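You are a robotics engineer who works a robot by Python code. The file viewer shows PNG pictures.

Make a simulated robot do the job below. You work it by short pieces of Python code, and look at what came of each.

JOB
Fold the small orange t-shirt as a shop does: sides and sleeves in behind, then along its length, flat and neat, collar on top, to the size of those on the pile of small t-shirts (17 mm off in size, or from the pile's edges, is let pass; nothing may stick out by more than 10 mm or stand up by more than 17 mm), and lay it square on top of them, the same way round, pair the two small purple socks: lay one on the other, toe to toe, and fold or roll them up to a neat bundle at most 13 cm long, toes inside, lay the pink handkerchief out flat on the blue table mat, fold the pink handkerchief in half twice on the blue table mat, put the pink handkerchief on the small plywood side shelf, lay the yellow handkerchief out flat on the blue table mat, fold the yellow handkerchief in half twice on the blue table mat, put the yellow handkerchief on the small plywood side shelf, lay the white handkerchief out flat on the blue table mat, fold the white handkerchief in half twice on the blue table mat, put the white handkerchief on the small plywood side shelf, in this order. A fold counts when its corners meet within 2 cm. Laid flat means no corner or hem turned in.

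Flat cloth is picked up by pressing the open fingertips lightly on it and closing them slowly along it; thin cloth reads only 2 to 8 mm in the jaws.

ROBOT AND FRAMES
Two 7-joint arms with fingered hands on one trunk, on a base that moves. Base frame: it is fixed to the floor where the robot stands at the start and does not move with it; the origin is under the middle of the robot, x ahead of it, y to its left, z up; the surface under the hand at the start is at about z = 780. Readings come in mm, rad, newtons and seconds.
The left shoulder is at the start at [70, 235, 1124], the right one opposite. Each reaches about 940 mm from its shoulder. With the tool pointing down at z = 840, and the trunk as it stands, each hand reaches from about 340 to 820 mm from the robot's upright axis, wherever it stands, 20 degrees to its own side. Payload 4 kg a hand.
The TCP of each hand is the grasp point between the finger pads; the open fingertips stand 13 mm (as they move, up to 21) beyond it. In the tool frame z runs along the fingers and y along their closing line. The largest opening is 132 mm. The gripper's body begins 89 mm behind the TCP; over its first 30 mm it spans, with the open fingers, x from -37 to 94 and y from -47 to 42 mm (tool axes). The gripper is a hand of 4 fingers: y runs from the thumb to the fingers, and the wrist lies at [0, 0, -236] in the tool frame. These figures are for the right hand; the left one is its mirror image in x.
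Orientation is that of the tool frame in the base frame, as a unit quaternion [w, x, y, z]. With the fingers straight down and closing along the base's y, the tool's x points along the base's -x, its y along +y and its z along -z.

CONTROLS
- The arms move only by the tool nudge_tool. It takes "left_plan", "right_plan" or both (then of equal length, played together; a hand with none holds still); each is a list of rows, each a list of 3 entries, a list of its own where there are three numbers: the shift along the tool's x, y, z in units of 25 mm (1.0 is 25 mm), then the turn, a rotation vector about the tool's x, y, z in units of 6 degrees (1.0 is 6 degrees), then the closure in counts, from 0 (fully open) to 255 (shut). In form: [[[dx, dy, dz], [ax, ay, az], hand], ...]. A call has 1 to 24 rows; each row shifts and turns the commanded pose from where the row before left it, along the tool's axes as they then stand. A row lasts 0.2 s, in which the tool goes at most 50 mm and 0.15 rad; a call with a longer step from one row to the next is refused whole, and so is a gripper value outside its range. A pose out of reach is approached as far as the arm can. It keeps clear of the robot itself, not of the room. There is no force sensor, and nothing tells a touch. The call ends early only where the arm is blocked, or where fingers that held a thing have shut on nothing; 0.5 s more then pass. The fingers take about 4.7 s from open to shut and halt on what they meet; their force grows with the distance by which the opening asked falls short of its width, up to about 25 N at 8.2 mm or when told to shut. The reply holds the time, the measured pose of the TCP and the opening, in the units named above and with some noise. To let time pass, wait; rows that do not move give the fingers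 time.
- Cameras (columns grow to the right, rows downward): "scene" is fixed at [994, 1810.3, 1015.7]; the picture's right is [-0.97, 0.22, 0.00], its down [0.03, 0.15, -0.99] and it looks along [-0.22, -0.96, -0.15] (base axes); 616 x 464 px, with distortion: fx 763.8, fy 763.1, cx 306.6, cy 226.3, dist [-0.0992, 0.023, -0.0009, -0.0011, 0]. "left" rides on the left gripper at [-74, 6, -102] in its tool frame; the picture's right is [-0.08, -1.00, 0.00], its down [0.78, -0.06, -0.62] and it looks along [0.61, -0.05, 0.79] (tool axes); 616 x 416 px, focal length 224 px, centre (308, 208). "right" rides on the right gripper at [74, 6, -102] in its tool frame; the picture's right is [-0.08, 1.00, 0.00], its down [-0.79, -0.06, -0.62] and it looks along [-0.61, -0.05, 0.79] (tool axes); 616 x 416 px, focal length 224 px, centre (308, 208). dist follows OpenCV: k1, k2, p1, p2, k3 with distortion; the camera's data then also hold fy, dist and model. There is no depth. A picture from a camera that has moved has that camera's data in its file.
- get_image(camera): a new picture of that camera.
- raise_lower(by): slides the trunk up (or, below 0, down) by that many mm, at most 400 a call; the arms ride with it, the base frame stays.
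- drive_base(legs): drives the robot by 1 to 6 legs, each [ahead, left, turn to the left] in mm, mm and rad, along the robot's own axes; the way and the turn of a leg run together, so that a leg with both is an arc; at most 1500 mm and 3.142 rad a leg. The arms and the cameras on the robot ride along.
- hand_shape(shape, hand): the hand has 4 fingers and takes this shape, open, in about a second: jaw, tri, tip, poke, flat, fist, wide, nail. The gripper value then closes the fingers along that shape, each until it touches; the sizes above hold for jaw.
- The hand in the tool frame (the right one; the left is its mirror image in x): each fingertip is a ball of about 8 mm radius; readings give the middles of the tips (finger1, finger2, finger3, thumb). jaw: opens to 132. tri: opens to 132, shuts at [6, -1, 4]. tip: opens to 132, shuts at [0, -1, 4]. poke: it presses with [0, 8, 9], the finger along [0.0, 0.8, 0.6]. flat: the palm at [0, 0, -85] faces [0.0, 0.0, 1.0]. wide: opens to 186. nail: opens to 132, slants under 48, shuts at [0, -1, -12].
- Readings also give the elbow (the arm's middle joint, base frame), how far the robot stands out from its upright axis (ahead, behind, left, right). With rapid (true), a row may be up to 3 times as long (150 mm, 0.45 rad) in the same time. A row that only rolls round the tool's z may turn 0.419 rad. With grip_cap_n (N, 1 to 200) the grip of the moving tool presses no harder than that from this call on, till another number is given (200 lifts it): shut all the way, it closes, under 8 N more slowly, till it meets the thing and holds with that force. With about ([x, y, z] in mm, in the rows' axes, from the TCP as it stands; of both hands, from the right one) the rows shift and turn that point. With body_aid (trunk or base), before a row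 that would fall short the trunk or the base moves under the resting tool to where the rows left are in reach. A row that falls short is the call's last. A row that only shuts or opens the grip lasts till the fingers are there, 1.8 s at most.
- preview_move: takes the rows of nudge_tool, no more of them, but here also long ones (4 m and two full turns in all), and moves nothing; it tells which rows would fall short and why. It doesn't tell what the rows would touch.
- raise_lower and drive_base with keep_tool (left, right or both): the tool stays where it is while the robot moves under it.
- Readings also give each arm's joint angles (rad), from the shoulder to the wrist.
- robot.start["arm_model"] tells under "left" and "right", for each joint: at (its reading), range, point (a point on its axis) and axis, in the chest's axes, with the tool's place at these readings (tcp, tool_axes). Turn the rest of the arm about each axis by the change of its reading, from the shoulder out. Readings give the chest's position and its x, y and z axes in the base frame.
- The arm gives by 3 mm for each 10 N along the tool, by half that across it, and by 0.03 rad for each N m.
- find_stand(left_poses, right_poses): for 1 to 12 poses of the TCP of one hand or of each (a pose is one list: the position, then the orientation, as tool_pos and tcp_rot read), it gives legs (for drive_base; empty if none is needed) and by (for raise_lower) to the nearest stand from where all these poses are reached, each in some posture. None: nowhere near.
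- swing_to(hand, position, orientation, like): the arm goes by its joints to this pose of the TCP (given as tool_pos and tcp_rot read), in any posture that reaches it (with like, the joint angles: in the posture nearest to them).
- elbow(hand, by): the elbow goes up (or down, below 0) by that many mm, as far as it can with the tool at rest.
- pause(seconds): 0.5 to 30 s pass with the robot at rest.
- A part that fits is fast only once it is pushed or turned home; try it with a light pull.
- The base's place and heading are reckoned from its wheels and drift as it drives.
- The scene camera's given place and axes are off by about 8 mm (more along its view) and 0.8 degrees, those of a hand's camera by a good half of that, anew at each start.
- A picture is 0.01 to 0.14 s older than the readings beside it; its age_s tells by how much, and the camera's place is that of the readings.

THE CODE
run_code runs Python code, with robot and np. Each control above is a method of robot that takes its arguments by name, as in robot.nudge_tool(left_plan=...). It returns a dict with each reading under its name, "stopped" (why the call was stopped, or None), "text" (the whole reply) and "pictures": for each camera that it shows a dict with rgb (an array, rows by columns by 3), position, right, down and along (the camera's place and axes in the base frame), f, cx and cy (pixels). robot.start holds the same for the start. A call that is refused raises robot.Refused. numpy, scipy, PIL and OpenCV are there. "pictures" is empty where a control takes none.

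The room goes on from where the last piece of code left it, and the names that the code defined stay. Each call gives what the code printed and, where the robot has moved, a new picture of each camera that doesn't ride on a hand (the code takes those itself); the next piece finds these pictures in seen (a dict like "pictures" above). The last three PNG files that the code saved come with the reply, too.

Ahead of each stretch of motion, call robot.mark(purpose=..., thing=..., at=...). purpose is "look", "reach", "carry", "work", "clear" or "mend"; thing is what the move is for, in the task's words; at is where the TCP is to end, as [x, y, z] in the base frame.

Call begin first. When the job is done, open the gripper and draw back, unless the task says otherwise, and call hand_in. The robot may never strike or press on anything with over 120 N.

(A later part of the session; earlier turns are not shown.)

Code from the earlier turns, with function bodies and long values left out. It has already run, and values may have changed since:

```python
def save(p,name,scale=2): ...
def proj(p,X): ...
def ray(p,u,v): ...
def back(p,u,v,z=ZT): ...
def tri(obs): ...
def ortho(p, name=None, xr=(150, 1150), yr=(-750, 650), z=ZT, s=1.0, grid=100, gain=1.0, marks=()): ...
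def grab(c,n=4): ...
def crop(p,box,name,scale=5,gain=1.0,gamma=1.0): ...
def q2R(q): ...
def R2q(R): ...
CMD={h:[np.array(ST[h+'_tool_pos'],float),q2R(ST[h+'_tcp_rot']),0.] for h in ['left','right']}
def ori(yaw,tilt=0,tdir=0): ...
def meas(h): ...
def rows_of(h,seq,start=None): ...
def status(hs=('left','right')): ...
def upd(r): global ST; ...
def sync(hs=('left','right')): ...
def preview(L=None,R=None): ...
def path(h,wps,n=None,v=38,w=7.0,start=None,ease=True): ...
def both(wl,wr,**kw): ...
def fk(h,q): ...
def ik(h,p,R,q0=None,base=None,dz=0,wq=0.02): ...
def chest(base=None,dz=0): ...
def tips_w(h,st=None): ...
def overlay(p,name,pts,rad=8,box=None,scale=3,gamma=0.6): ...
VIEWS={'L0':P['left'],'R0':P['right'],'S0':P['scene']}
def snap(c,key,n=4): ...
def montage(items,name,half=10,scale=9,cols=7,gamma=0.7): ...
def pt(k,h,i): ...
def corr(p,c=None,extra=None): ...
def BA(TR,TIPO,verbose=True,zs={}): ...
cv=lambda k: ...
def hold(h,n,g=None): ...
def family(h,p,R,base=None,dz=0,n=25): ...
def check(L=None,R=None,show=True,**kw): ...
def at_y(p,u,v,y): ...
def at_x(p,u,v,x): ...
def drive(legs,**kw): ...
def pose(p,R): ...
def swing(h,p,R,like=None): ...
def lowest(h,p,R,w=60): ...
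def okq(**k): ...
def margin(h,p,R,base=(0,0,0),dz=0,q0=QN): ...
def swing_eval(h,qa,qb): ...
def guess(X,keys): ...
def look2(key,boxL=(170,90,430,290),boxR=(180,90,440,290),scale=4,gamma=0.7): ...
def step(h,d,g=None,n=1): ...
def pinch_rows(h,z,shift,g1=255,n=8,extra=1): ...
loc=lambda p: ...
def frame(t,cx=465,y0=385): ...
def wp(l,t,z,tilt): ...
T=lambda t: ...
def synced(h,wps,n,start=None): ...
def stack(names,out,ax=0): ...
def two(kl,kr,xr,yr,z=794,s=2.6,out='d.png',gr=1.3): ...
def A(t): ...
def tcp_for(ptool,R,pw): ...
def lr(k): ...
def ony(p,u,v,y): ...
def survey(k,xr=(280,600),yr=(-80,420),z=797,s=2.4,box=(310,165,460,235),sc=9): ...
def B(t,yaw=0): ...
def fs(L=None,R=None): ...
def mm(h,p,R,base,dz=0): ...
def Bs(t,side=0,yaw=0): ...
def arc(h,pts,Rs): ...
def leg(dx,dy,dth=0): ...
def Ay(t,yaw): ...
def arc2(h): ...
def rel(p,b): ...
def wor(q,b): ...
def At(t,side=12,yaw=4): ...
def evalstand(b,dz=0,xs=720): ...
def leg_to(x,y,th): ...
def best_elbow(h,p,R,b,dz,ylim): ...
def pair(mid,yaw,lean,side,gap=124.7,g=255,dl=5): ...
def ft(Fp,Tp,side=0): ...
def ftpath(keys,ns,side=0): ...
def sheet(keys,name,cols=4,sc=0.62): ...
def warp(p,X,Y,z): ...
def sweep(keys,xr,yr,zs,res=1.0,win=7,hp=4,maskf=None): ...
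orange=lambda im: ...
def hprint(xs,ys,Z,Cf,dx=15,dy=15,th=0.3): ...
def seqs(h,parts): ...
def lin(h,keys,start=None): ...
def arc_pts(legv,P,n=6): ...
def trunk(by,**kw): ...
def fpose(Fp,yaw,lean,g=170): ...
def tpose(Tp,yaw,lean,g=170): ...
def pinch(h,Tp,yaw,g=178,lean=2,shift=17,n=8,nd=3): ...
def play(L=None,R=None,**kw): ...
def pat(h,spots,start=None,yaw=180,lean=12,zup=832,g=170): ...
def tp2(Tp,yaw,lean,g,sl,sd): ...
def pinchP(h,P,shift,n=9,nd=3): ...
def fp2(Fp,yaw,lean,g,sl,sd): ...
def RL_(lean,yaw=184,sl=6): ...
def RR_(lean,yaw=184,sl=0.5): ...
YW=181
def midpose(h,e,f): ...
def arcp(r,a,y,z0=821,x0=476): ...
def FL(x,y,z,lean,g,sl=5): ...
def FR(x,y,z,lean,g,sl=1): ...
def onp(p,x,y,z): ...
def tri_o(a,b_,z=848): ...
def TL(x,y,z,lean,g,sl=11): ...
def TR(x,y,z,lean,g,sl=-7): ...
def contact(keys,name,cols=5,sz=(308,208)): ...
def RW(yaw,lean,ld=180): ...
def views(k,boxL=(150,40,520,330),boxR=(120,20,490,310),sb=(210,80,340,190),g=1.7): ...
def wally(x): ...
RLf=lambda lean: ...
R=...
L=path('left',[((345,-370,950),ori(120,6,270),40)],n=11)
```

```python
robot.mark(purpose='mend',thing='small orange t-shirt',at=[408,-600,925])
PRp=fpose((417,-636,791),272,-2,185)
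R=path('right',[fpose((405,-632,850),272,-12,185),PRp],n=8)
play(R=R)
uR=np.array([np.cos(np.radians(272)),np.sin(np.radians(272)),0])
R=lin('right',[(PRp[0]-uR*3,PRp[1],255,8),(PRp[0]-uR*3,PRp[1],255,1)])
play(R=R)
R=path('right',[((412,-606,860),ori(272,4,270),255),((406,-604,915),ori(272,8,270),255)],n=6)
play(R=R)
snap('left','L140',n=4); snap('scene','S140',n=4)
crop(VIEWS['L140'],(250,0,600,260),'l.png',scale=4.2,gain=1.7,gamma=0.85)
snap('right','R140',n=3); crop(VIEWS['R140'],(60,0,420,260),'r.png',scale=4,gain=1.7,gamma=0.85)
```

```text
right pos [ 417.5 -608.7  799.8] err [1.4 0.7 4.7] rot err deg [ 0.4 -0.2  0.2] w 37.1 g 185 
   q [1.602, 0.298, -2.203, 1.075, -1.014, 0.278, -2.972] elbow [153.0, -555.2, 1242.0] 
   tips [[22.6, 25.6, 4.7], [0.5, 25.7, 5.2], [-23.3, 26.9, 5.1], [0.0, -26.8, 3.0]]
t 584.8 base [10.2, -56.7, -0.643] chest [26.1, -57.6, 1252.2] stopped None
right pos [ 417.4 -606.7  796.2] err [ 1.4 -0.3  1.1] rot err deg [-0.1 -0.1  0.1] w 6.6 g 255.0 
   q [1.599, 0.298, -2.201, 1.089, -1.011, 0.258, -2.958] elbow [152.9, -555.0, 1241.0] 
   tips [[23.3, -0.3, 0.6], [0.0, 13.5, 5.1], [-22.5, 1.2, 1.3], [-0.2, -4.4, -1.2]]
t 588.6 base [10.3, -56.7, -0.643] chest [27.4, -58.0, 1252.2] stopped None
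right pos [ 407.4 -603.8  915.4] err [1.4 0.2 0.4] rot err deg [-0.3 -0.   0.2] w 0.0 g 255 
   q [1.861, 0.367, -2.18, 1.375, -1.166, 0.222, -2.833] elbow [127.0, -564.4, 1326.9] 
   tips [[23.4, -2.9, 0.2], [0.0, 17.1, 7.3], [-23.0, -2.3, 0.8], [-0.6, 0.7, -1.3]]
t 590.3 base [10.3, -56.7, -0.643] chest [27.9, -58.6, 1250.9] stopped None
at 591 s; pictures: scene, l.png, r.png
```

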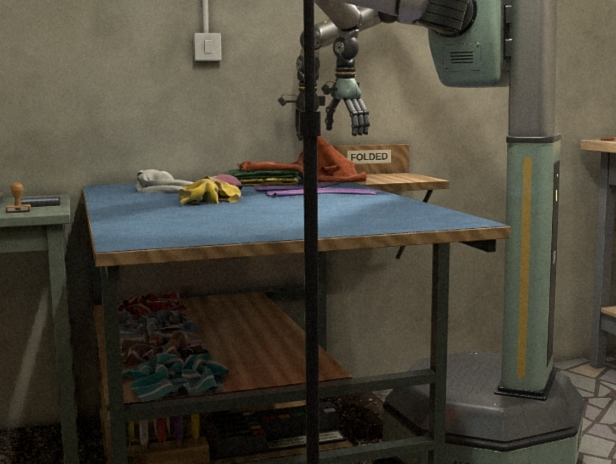

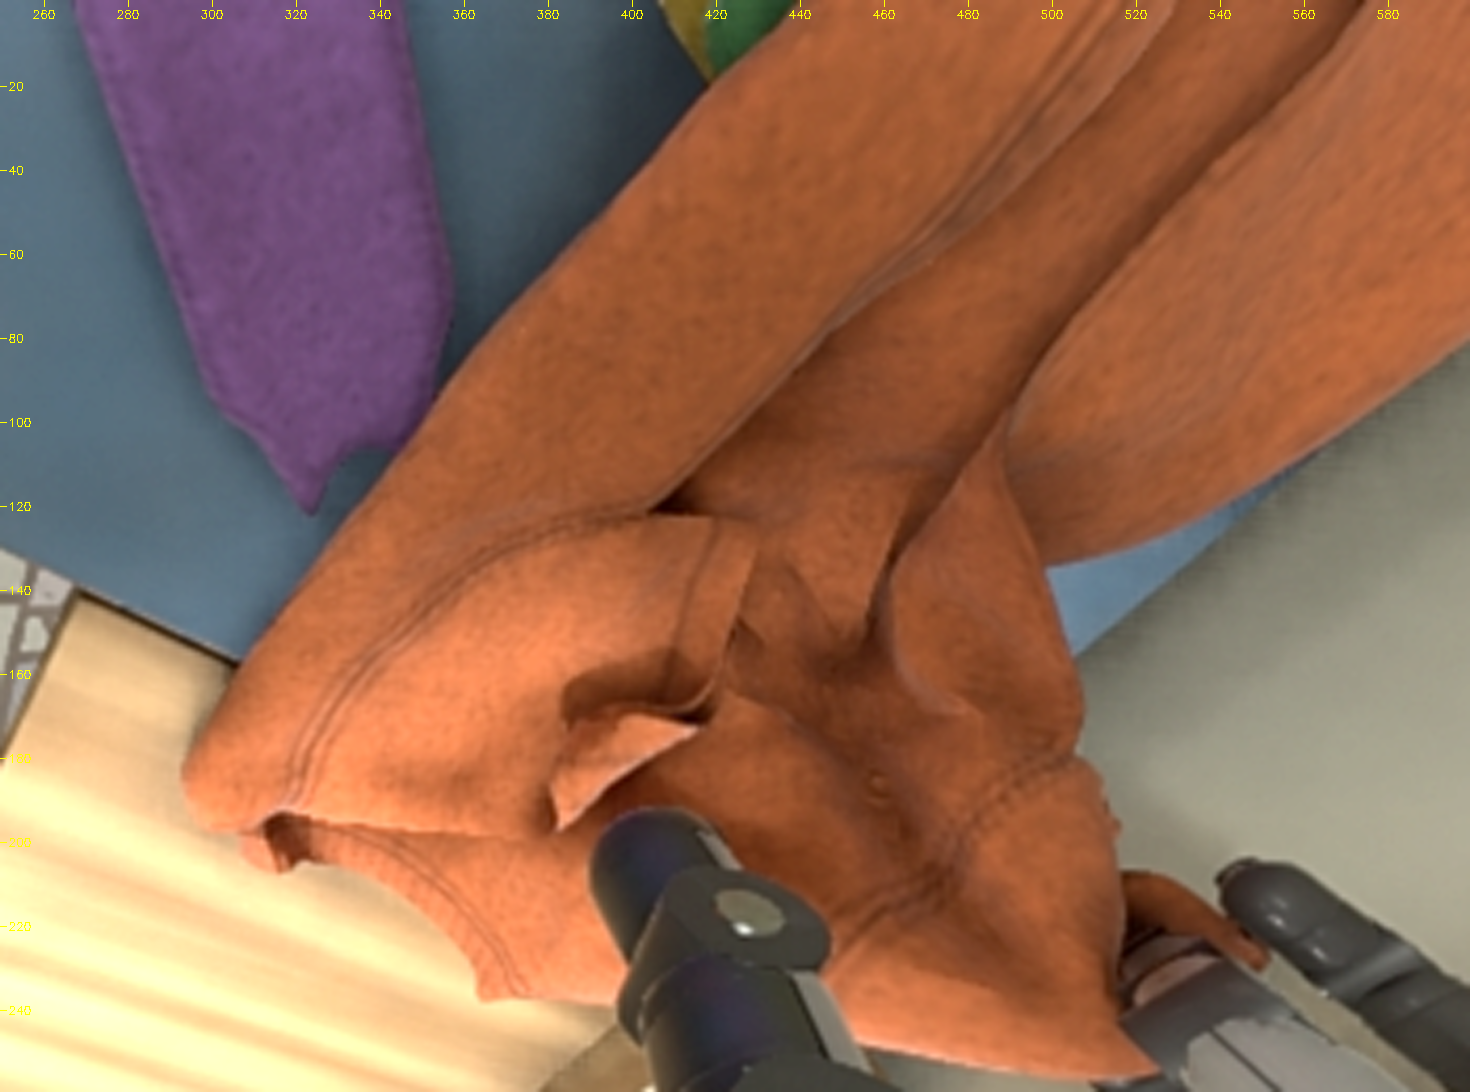

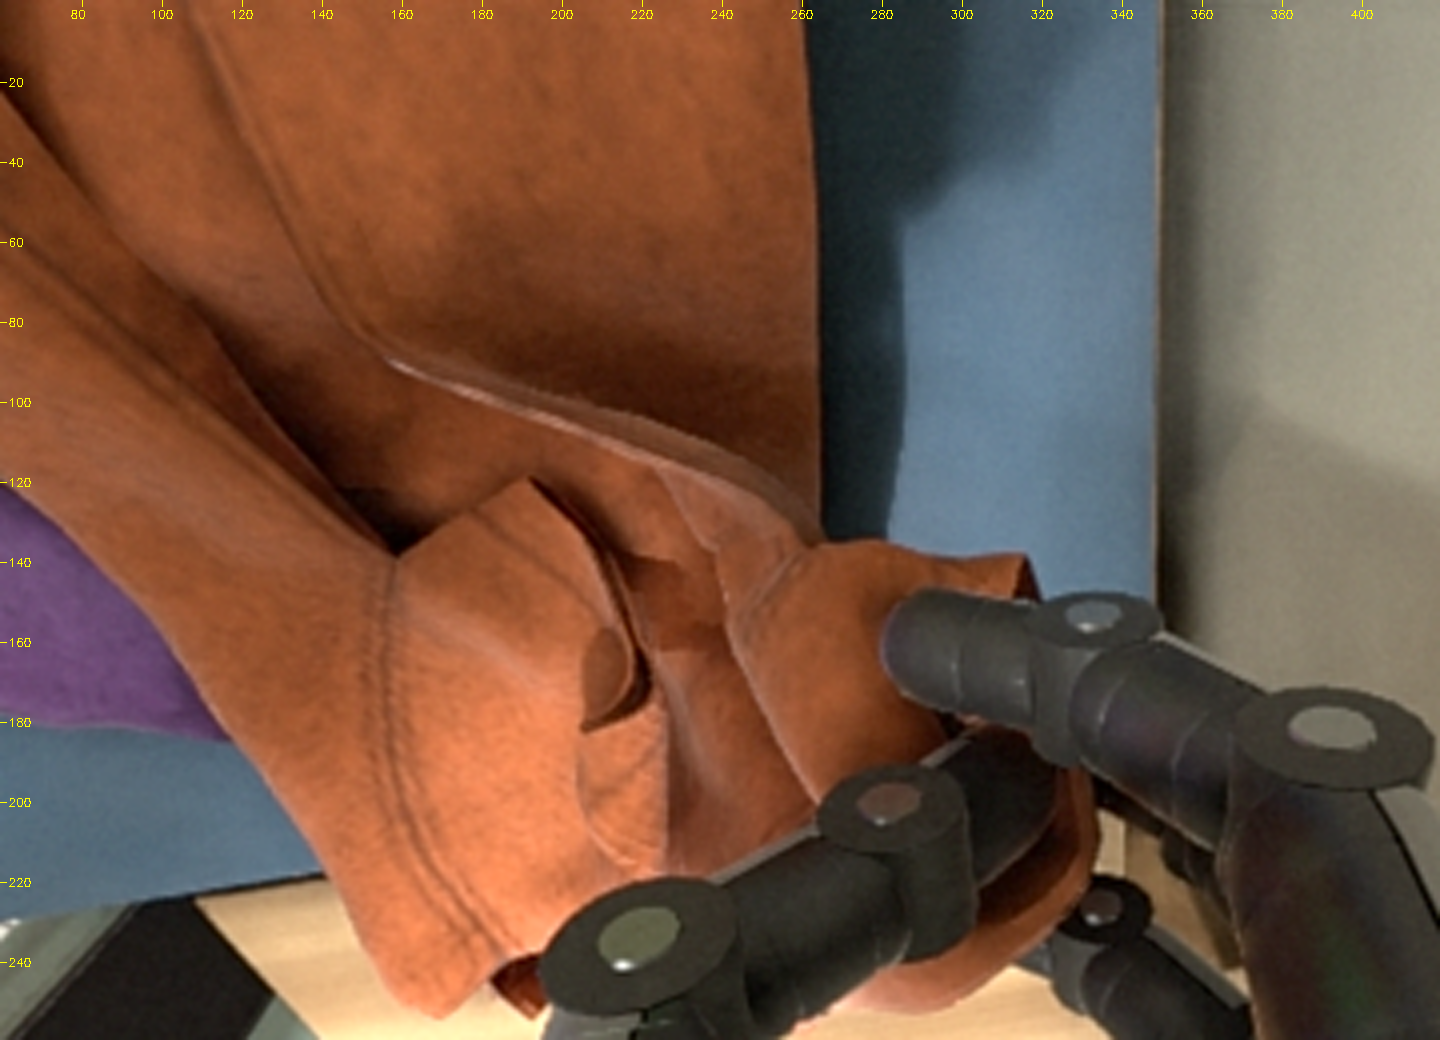

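```python
robot.mark(purpose='work',thing='small orange t-shirt',at=[404,-470,830])
R=path('right',[((405,-628,893),ori(272,24,270),255),((404,-636,858),ori(272,32,270),255)],n=5)
play(R=R,quiet=True)
snap('left','L141',n=3)
R=path('right',[((404,-600,885),ori(272,18,270),255),((404,-545,885),ori(272,4,270),255),((404,-495,858),ori(273,4,90),255),((403,-472,830),ori(274,8,90),255)],n=10)
L=path('left',[((330,-330,950),ori(125,6,270),40)],n=6)
play(R=R,L=L)
snap('left','L142',n=4); snap('right','R142',n=4)
ortho(cv('L141'),'_c.png',xr=(230,500),yr=(-700,-350),z=797,s=2.6,grid=50,gain=1.4)
ortho(cv('L142'),'_a.png',xr=(230,500),yr=(-660,-350),z=803,s=3.2,grid=50,gain=1.4)
ortho(cv('R142'),'_b.png',xr=(230,500),yr=(-660,-350),z=803,s=3.2,grid=50,gain=1.8)
```

```text
left pos [ 330.3 -329.7  950.5] err [0.3 0.3 0.5] rot err deg [ 0.3  0.2 -0.4] w 112.3 g 40 
   q [1.873, 0.166, -1.834, 2.011, -1.196, 0.099, -0.047] elbow [497.1, -92.1, 1343.9] 
   tips [[-23.4, 62.7, 5.7], [-0.1, 64.1, 5.5], [23.0, 63.4, 5.7], [-0.5, -65.1, 3.4]]
right pos [ 403.9 -471.   829.3] err [ 0.9  1.  -0.7] rot err deg [ 0.  -0.1  0.1] w 0.0 g 255 
   q [1.66, 0.358, -2.077, 1.463, -1.031, 0.251, -2.735] elbow [137.9, -565.9, 1263.0] 
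   tips [[21.7, -5.7, -0.7], [-0.1, 16.8, 7.2], [-23.5, -5.8, 0.4], [0.7, 2.4, -1.2]]
t 595.2 base [10.3, -56.7, -0.643] chest [27.9, -58.2, 1250.6] stopped None
at 595 s; pictures: scene, _c.png, _a.png, _b.png
```

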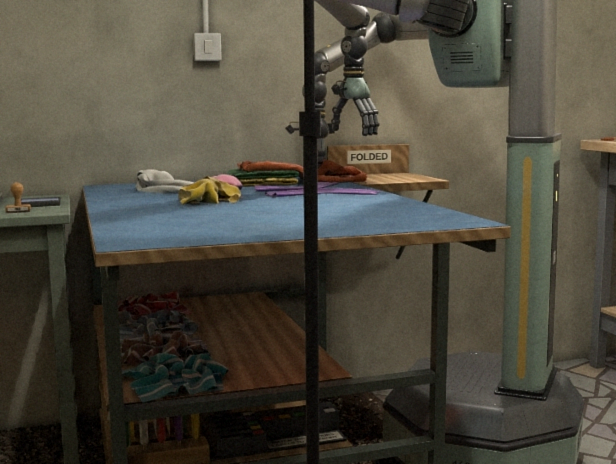

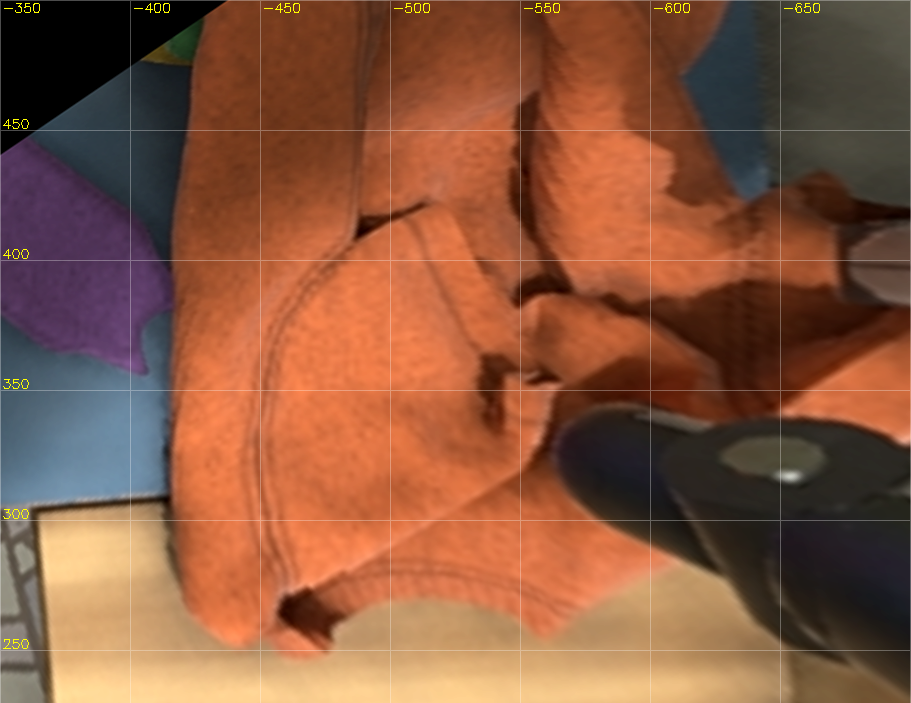

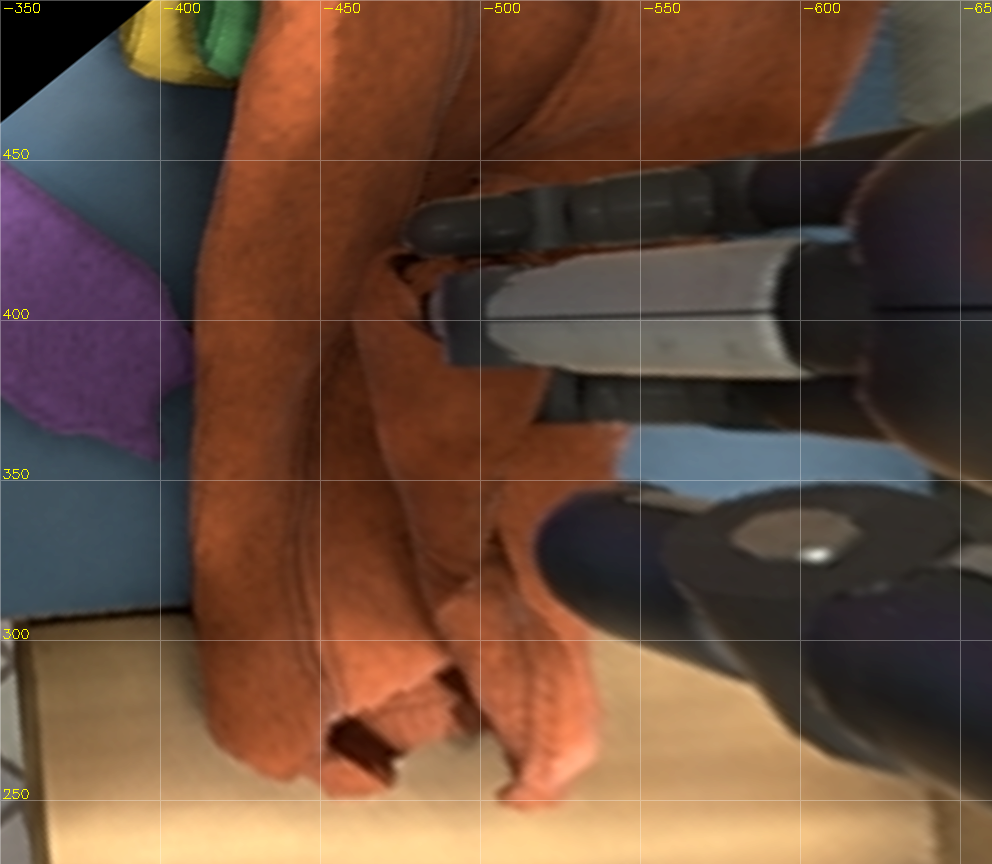

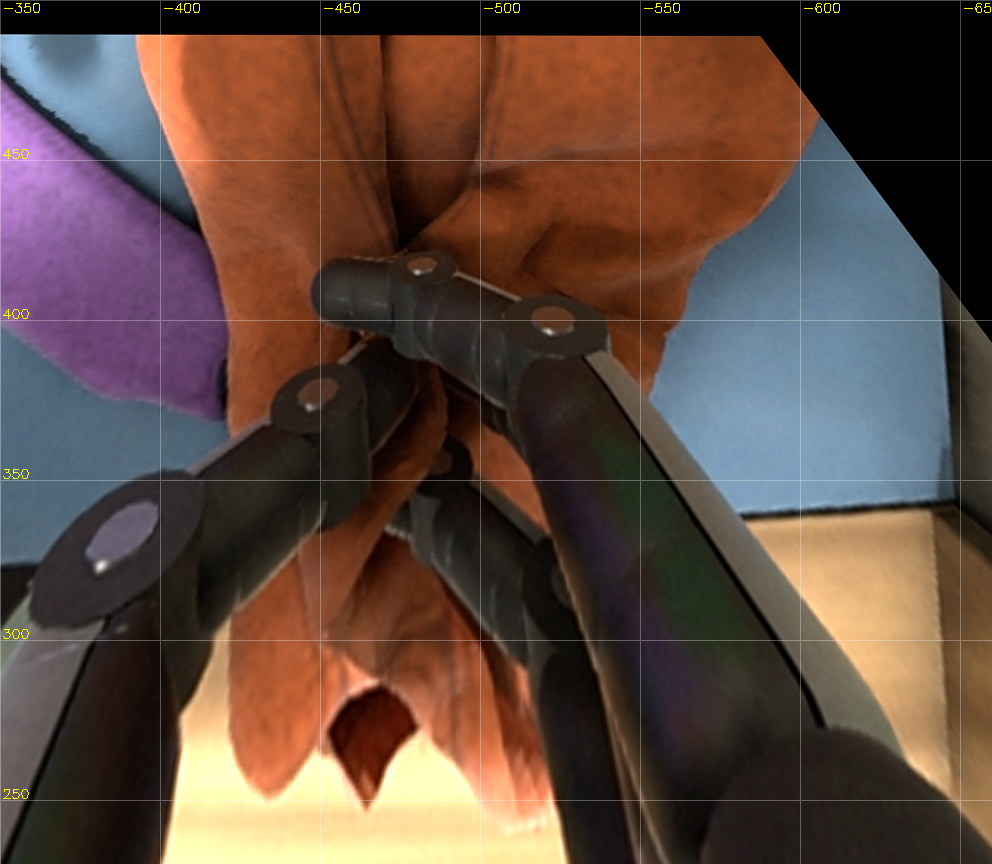

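```python
robot.mark(purpose='mend',thing='small orange t-shirt',at=[372,-505,840])
R=path('right',[((402,-510,868),ori(273,2,90),255),((403,-575,895),ori(272,12,270),255),((406,-625,885),ori(272,26,270),255),((407,-638,856),ori(272,33,270),255)],n=10)
play(R=R,quiet=True)
snap('left','L143',n=3)
R=path('right',[((388,-610,868),ori(272,20,270),255),((376,-560,868),ori(272,6,270),255),((372,-520,848),ori(273,3,90),255)],n=8)
play(R=R)
snap('left','L144',n=4); snap('right','R144',n=4)
ortho(cv('L143'),'_c.png',xr=(230,500),yr=(-700,-350),z=797,s=2.6,grid=50,gain=1.4)
ortho(cv('L144'),'_a.png',xr=(230,500),yr=(-660,-350),z=803,s=3.2,grid=50,gain=1.4)
ortho(cv('R144'),'_b.png',xr=(230,500),yr=(-660,-350),z=803,s=3.2,grid=50,gain=1.8)
```

```text
right pos [ 372.4 -519.7  848.5] err [0.4 0.3 0.5] rot err deg [-0.  -0.3  0.2] w 0.0 g 255 
   q [1.733, 0.459, -2.117, 1.56, -1.063, 0.19, -2.742] elbow [107.2, -585.0, 1285.1] 
   tips [[23.4, -6.6, -1.8], [-0.2, 17.8, 9.6], [-23.7, -7.2, -0.2], [0.6, 3.0, -1.1]]
t 601.0 base [10.3, -56.7, -0.643] chest [27.7, -58.5, 1250.7] stopped None
at 601 s; pictures: scene, _c.png, _a.png, _b.png
```

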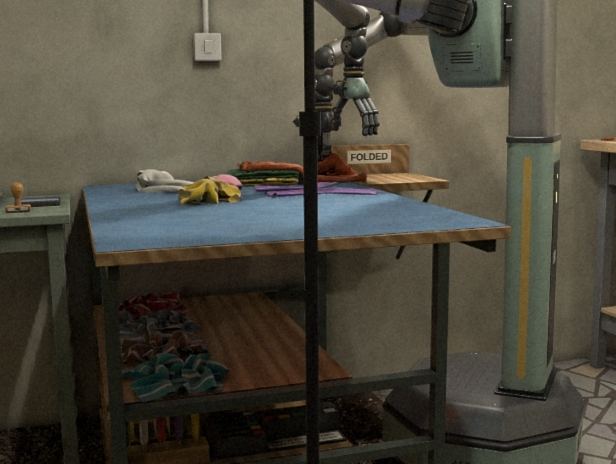

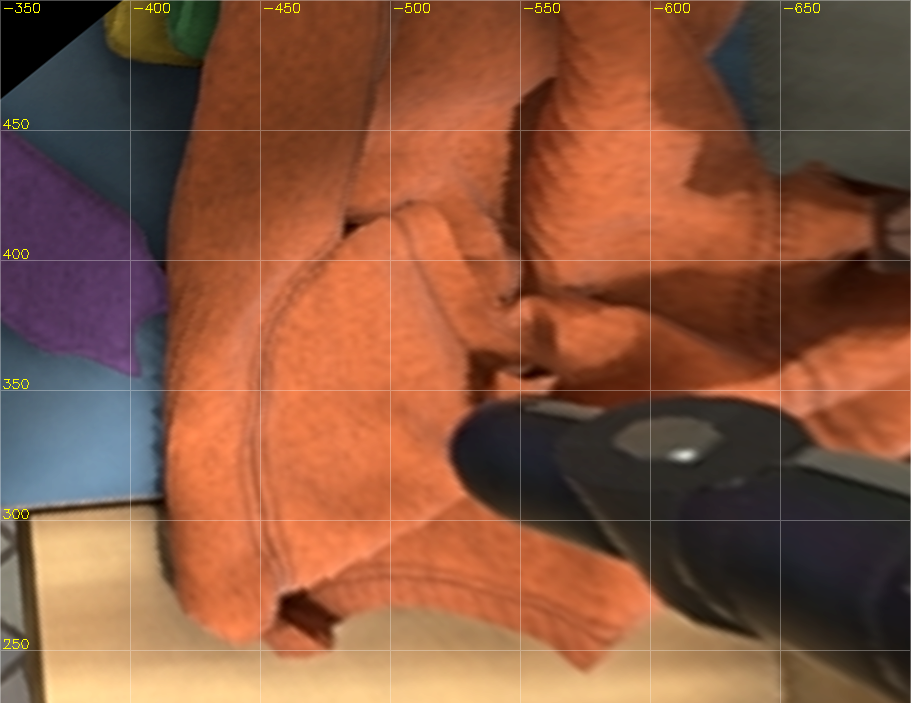

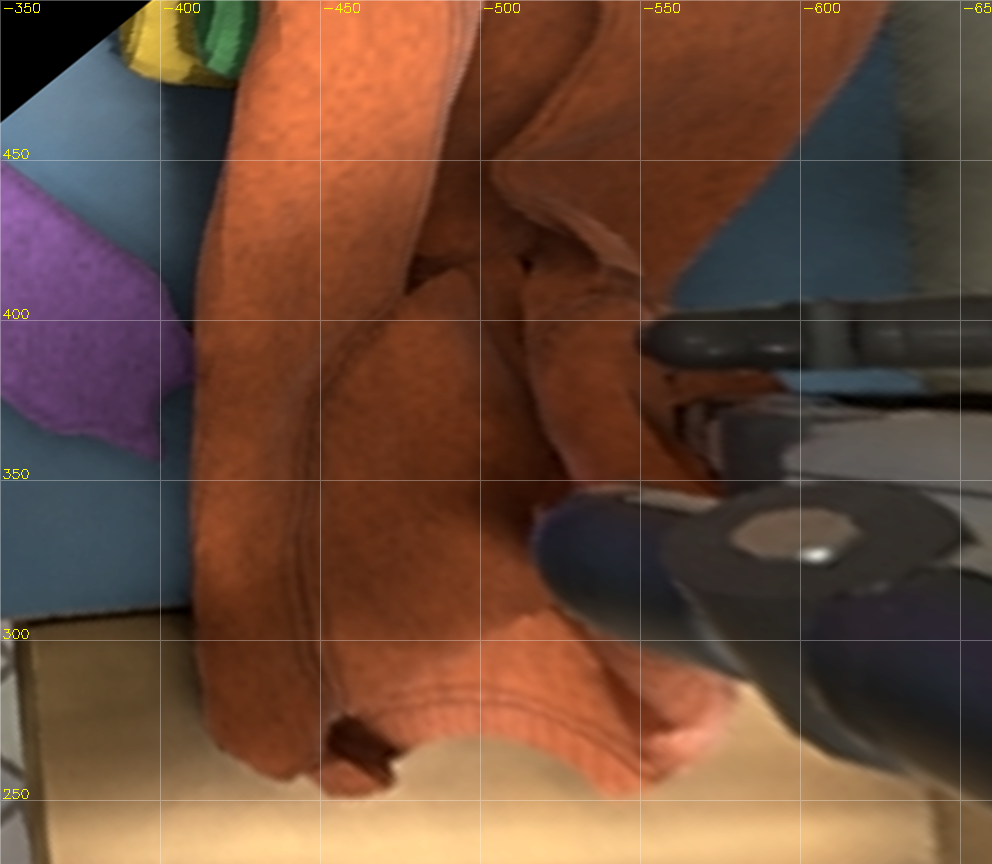

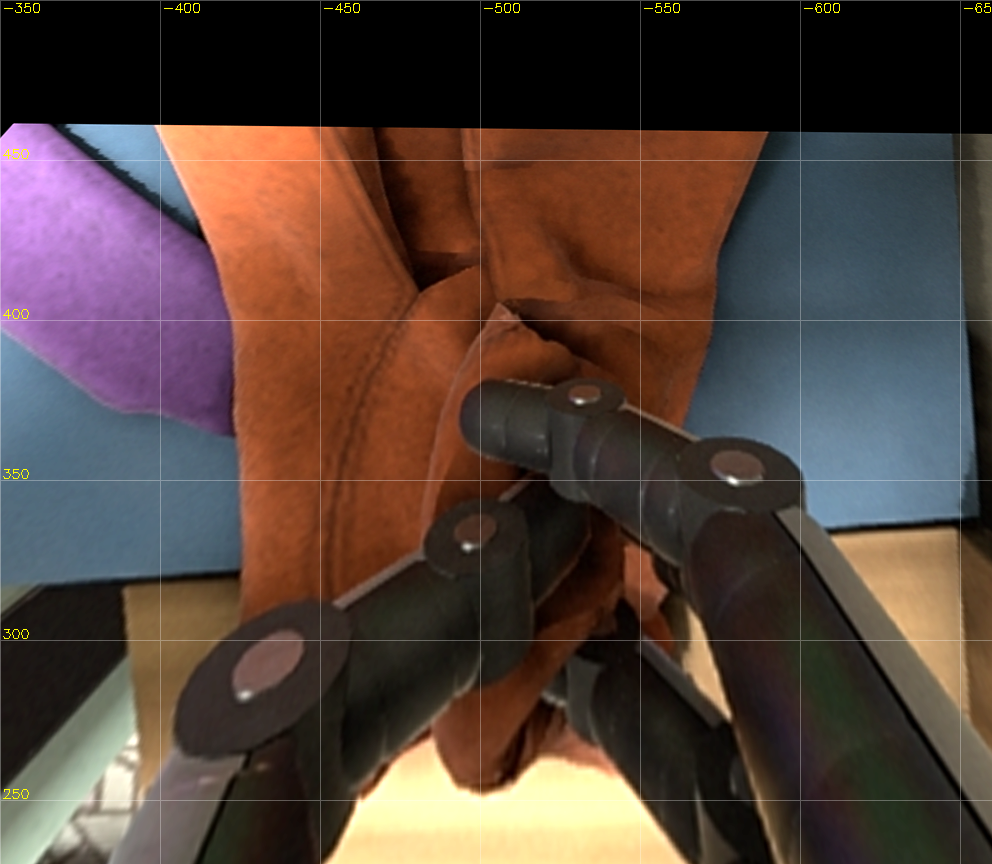

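```python
robot.mark(purpose='work',thing='small orange t-shirt',at=[370,-470,828])
R=path('right',[((370,-497,842),ori(274,8,90),255),((368,-477,826),ori(274,14,90),255)],n=4)
play(R=R,quiet=True)
play(R=[(CMD['right'][0],CMD['right'][1],195)],quiet=True)
R=lin('right',[fpose((367,-480,818),274,22,195)+(2,),fpose((366,-462,818),274,24,190)+(2,),fpose((366,-462,860),274,18,150)+(2,)])
R+=path('right',[((345,-530,950),ori(215,0,0),30),((335,-545,955),ori(183,0,0),30)],start=R[-1],n=11)
L=[CMD['left']]*8+path('left',[((330,-385,955),RL_(0,YW,6),30)],n=9)
play(L=L,R=R)
snap('left','L145',n=8); snap('right','R145',n=8); snap('scene','S145',n=12)
crop(VIEWS['S145'],(220,150,380,195),'s.png',scale=10,gamma=0.6)
ortho(cv('L145'),'_a.png',xr=(230,520),yr=(-660,-350),z=805,s=3.2,grid=50,gain=1.4)
ortho(cv('R145'),'_b.png',xr=(230,520),yr=(-660,-350),z=805,s=3.2,grid=50,gain=1.6)
```

```text
left pos [ 330.2 -385.6  955.5] err [ 0.2 -0.6  0.5] rot err deg [ 0.   0.  -0.3] w 116.2 g 30 
   q [1.833, 0.056, -1.798, 1.794, -1.243, 0.124, 0.836] elbow [477.0, -126.0, 1333.0] 
   tips [[-22.7, 67.1, 5.7], [-0.4, 66.1, 5.7], [22.9, 66.2, 5.8], [0.0, -67.9, 3.9]]
right pos [ 335.6 -545.   954.5] err [ 0.6 -0.  -0.5] rot err deg [0.1 0.2 0.4] w 116.9 g 30 
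   q [1.904, 0.607, -2.004, 1.733, -1.29, 0.229, -1.18] elbow [54.2, -601.9, 1336.1] 
   tips [[22.8, 65.6, 5.0], [-0.4, 66.0, 5.7], [-22.4, 66.1, 6.4], [-0.1, -68.1, 4.7]]
t 609.4 base [10.3, -56.7, -0.643] chest [27.1, -58.7, 1251.9] stopped None
at 609 s; pictures: scene, s.png, _a.png, _b.png
```

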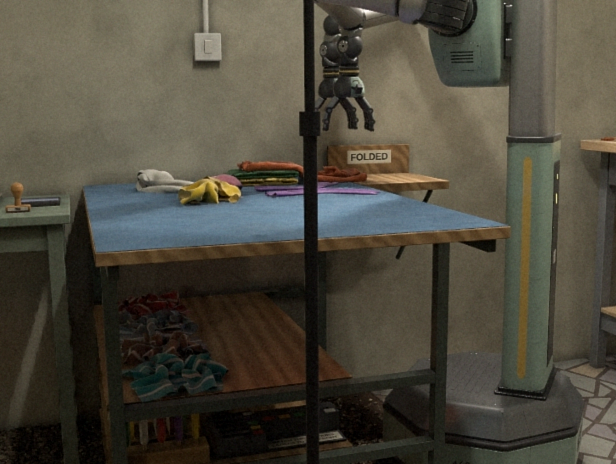

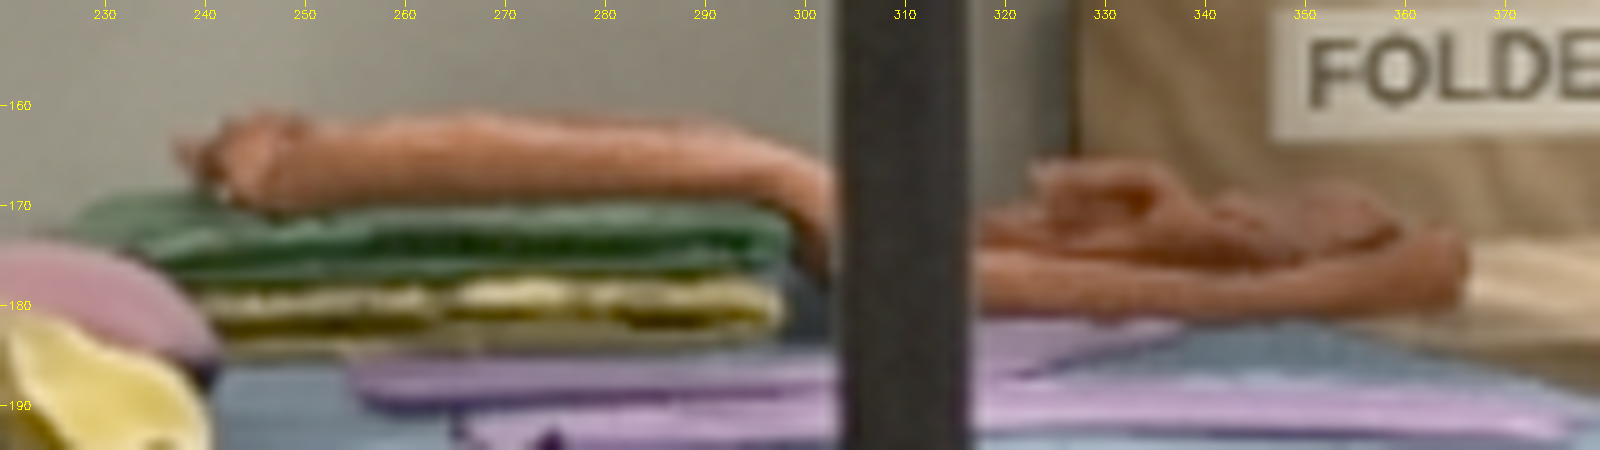

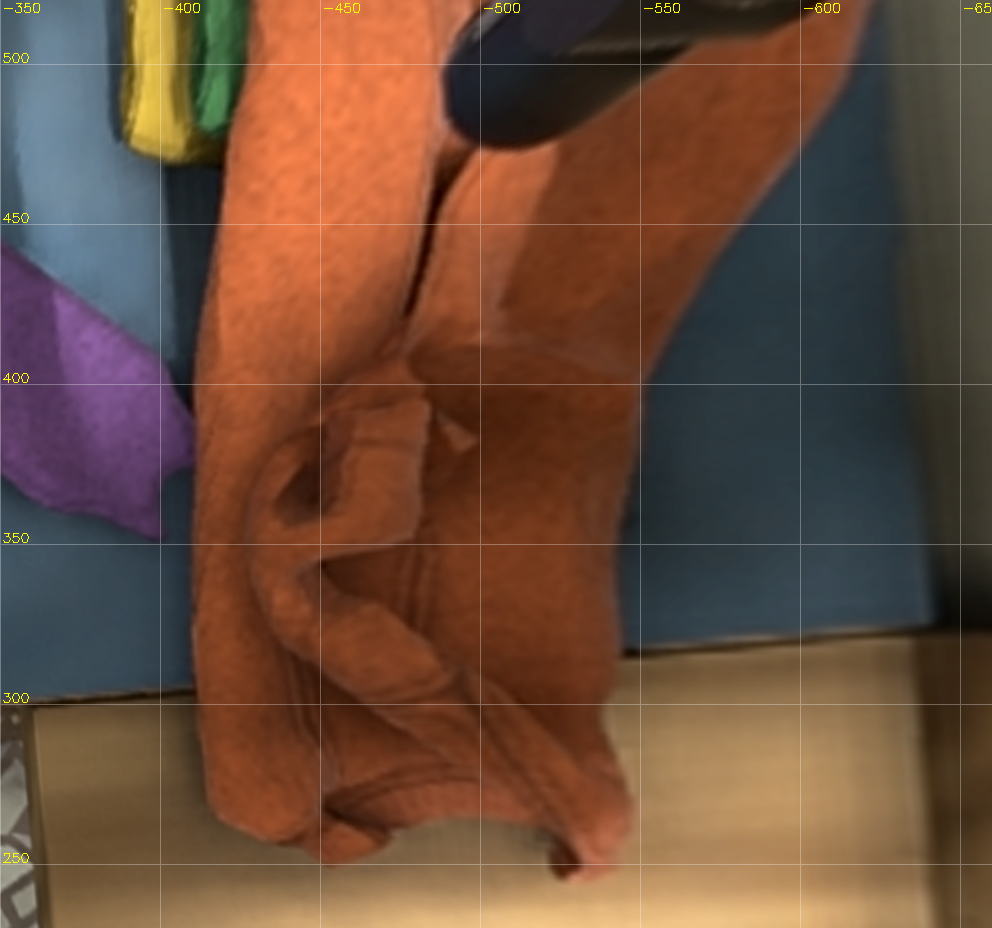

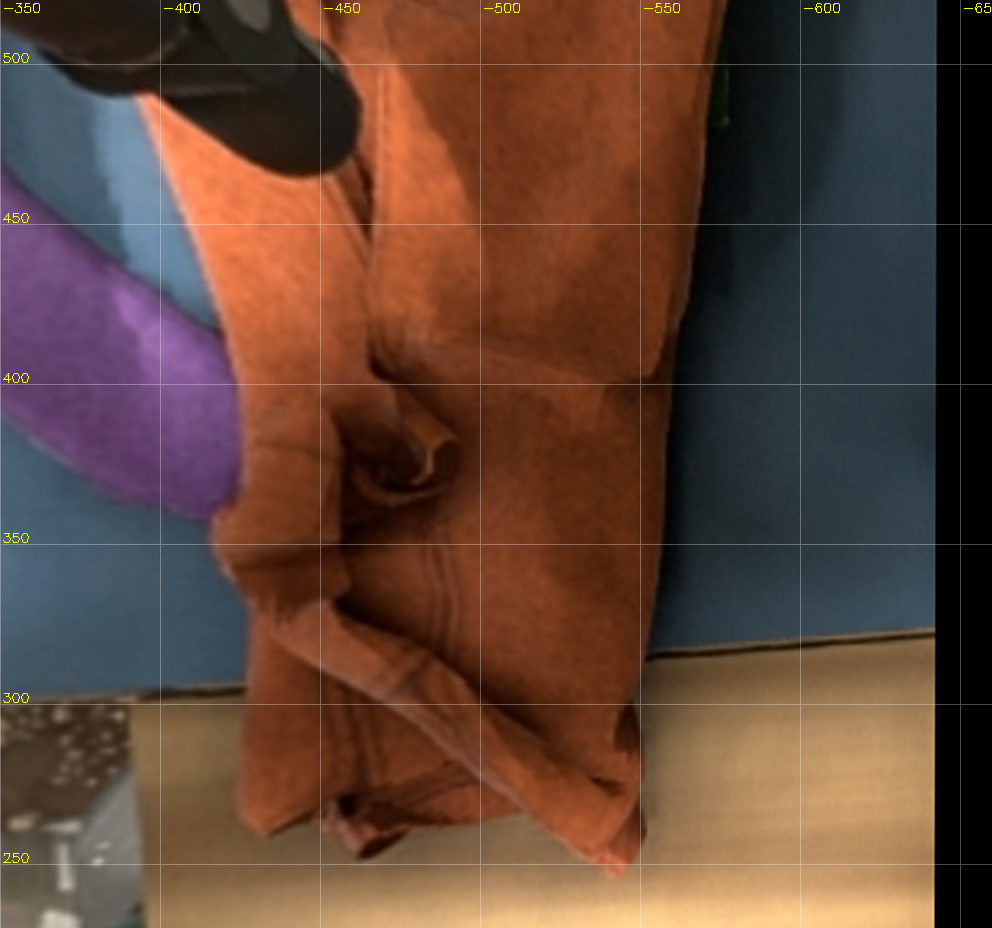

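```python
robot.mark(purpose='mend',thing='small orange t-shirt',at=[375,-462,880])
L,R=both([((320,-290,930),ori(135,6,270),60)],[((372,-462,885),ori(271,0,0),170)],n=13)
play(L=L,R=R)
snap('left','L146',n=10); snap('right','R146',n=10)
crop(VIEWS['R146'],(190,50,440,260),'r.png',scale=5.5,gain=2.2,gamma=0.9)
crop(VIEWS['L146'],(230,90,480,300),'l.png',scale=5.5,gain=2.0,gamma=0.9)
ortho(cv('R146'),'_b.png',xr=(280,440),yr=(-560,-390),z=824,s=5.5,grid=50,gain=2.0)
```

```text
left pos [ 320.  -289.9  930.1] err [0.  0.1 0.1] rot err deg [ 0.2 -0.1 -0.4] w 101.1 g 60 
   q [1.869, 0.206, -1.888, 2.157, -1.155, 0.016, 0.211] elbow [504.9, -80.0, 1342.2] 
   tips [[-23.2, 58.5, 6.0], [0.0, 58.4, 6.3], [23.1, 57.7, 5.9], [-0.3, -60.0, 2.8]]
right pos [ 371.4 -461.9  884.7] err [-0.6  0.1 -0.3] rot err deg [0.2 0.2 0.1] w 43.4 g 170 
   q [1.871, 0.361, -2.166, 1.742, -1.04, 0.194, -2.461] elbow [128.1, -562.1, 1331.0] 
   tips [[23.3, 29.6, 6.2], [0.1, 29.5, 6.4], [-23.1, 29.8, 5.6], [-0.2, -31.9, 3.9]]
t 612.5 base [10.3, -56.7, -0.643] chest [27.4, -58.3, 1251.5] stopped None
at 612 s; pictures: scene, r.png, l.png, _b.png
```

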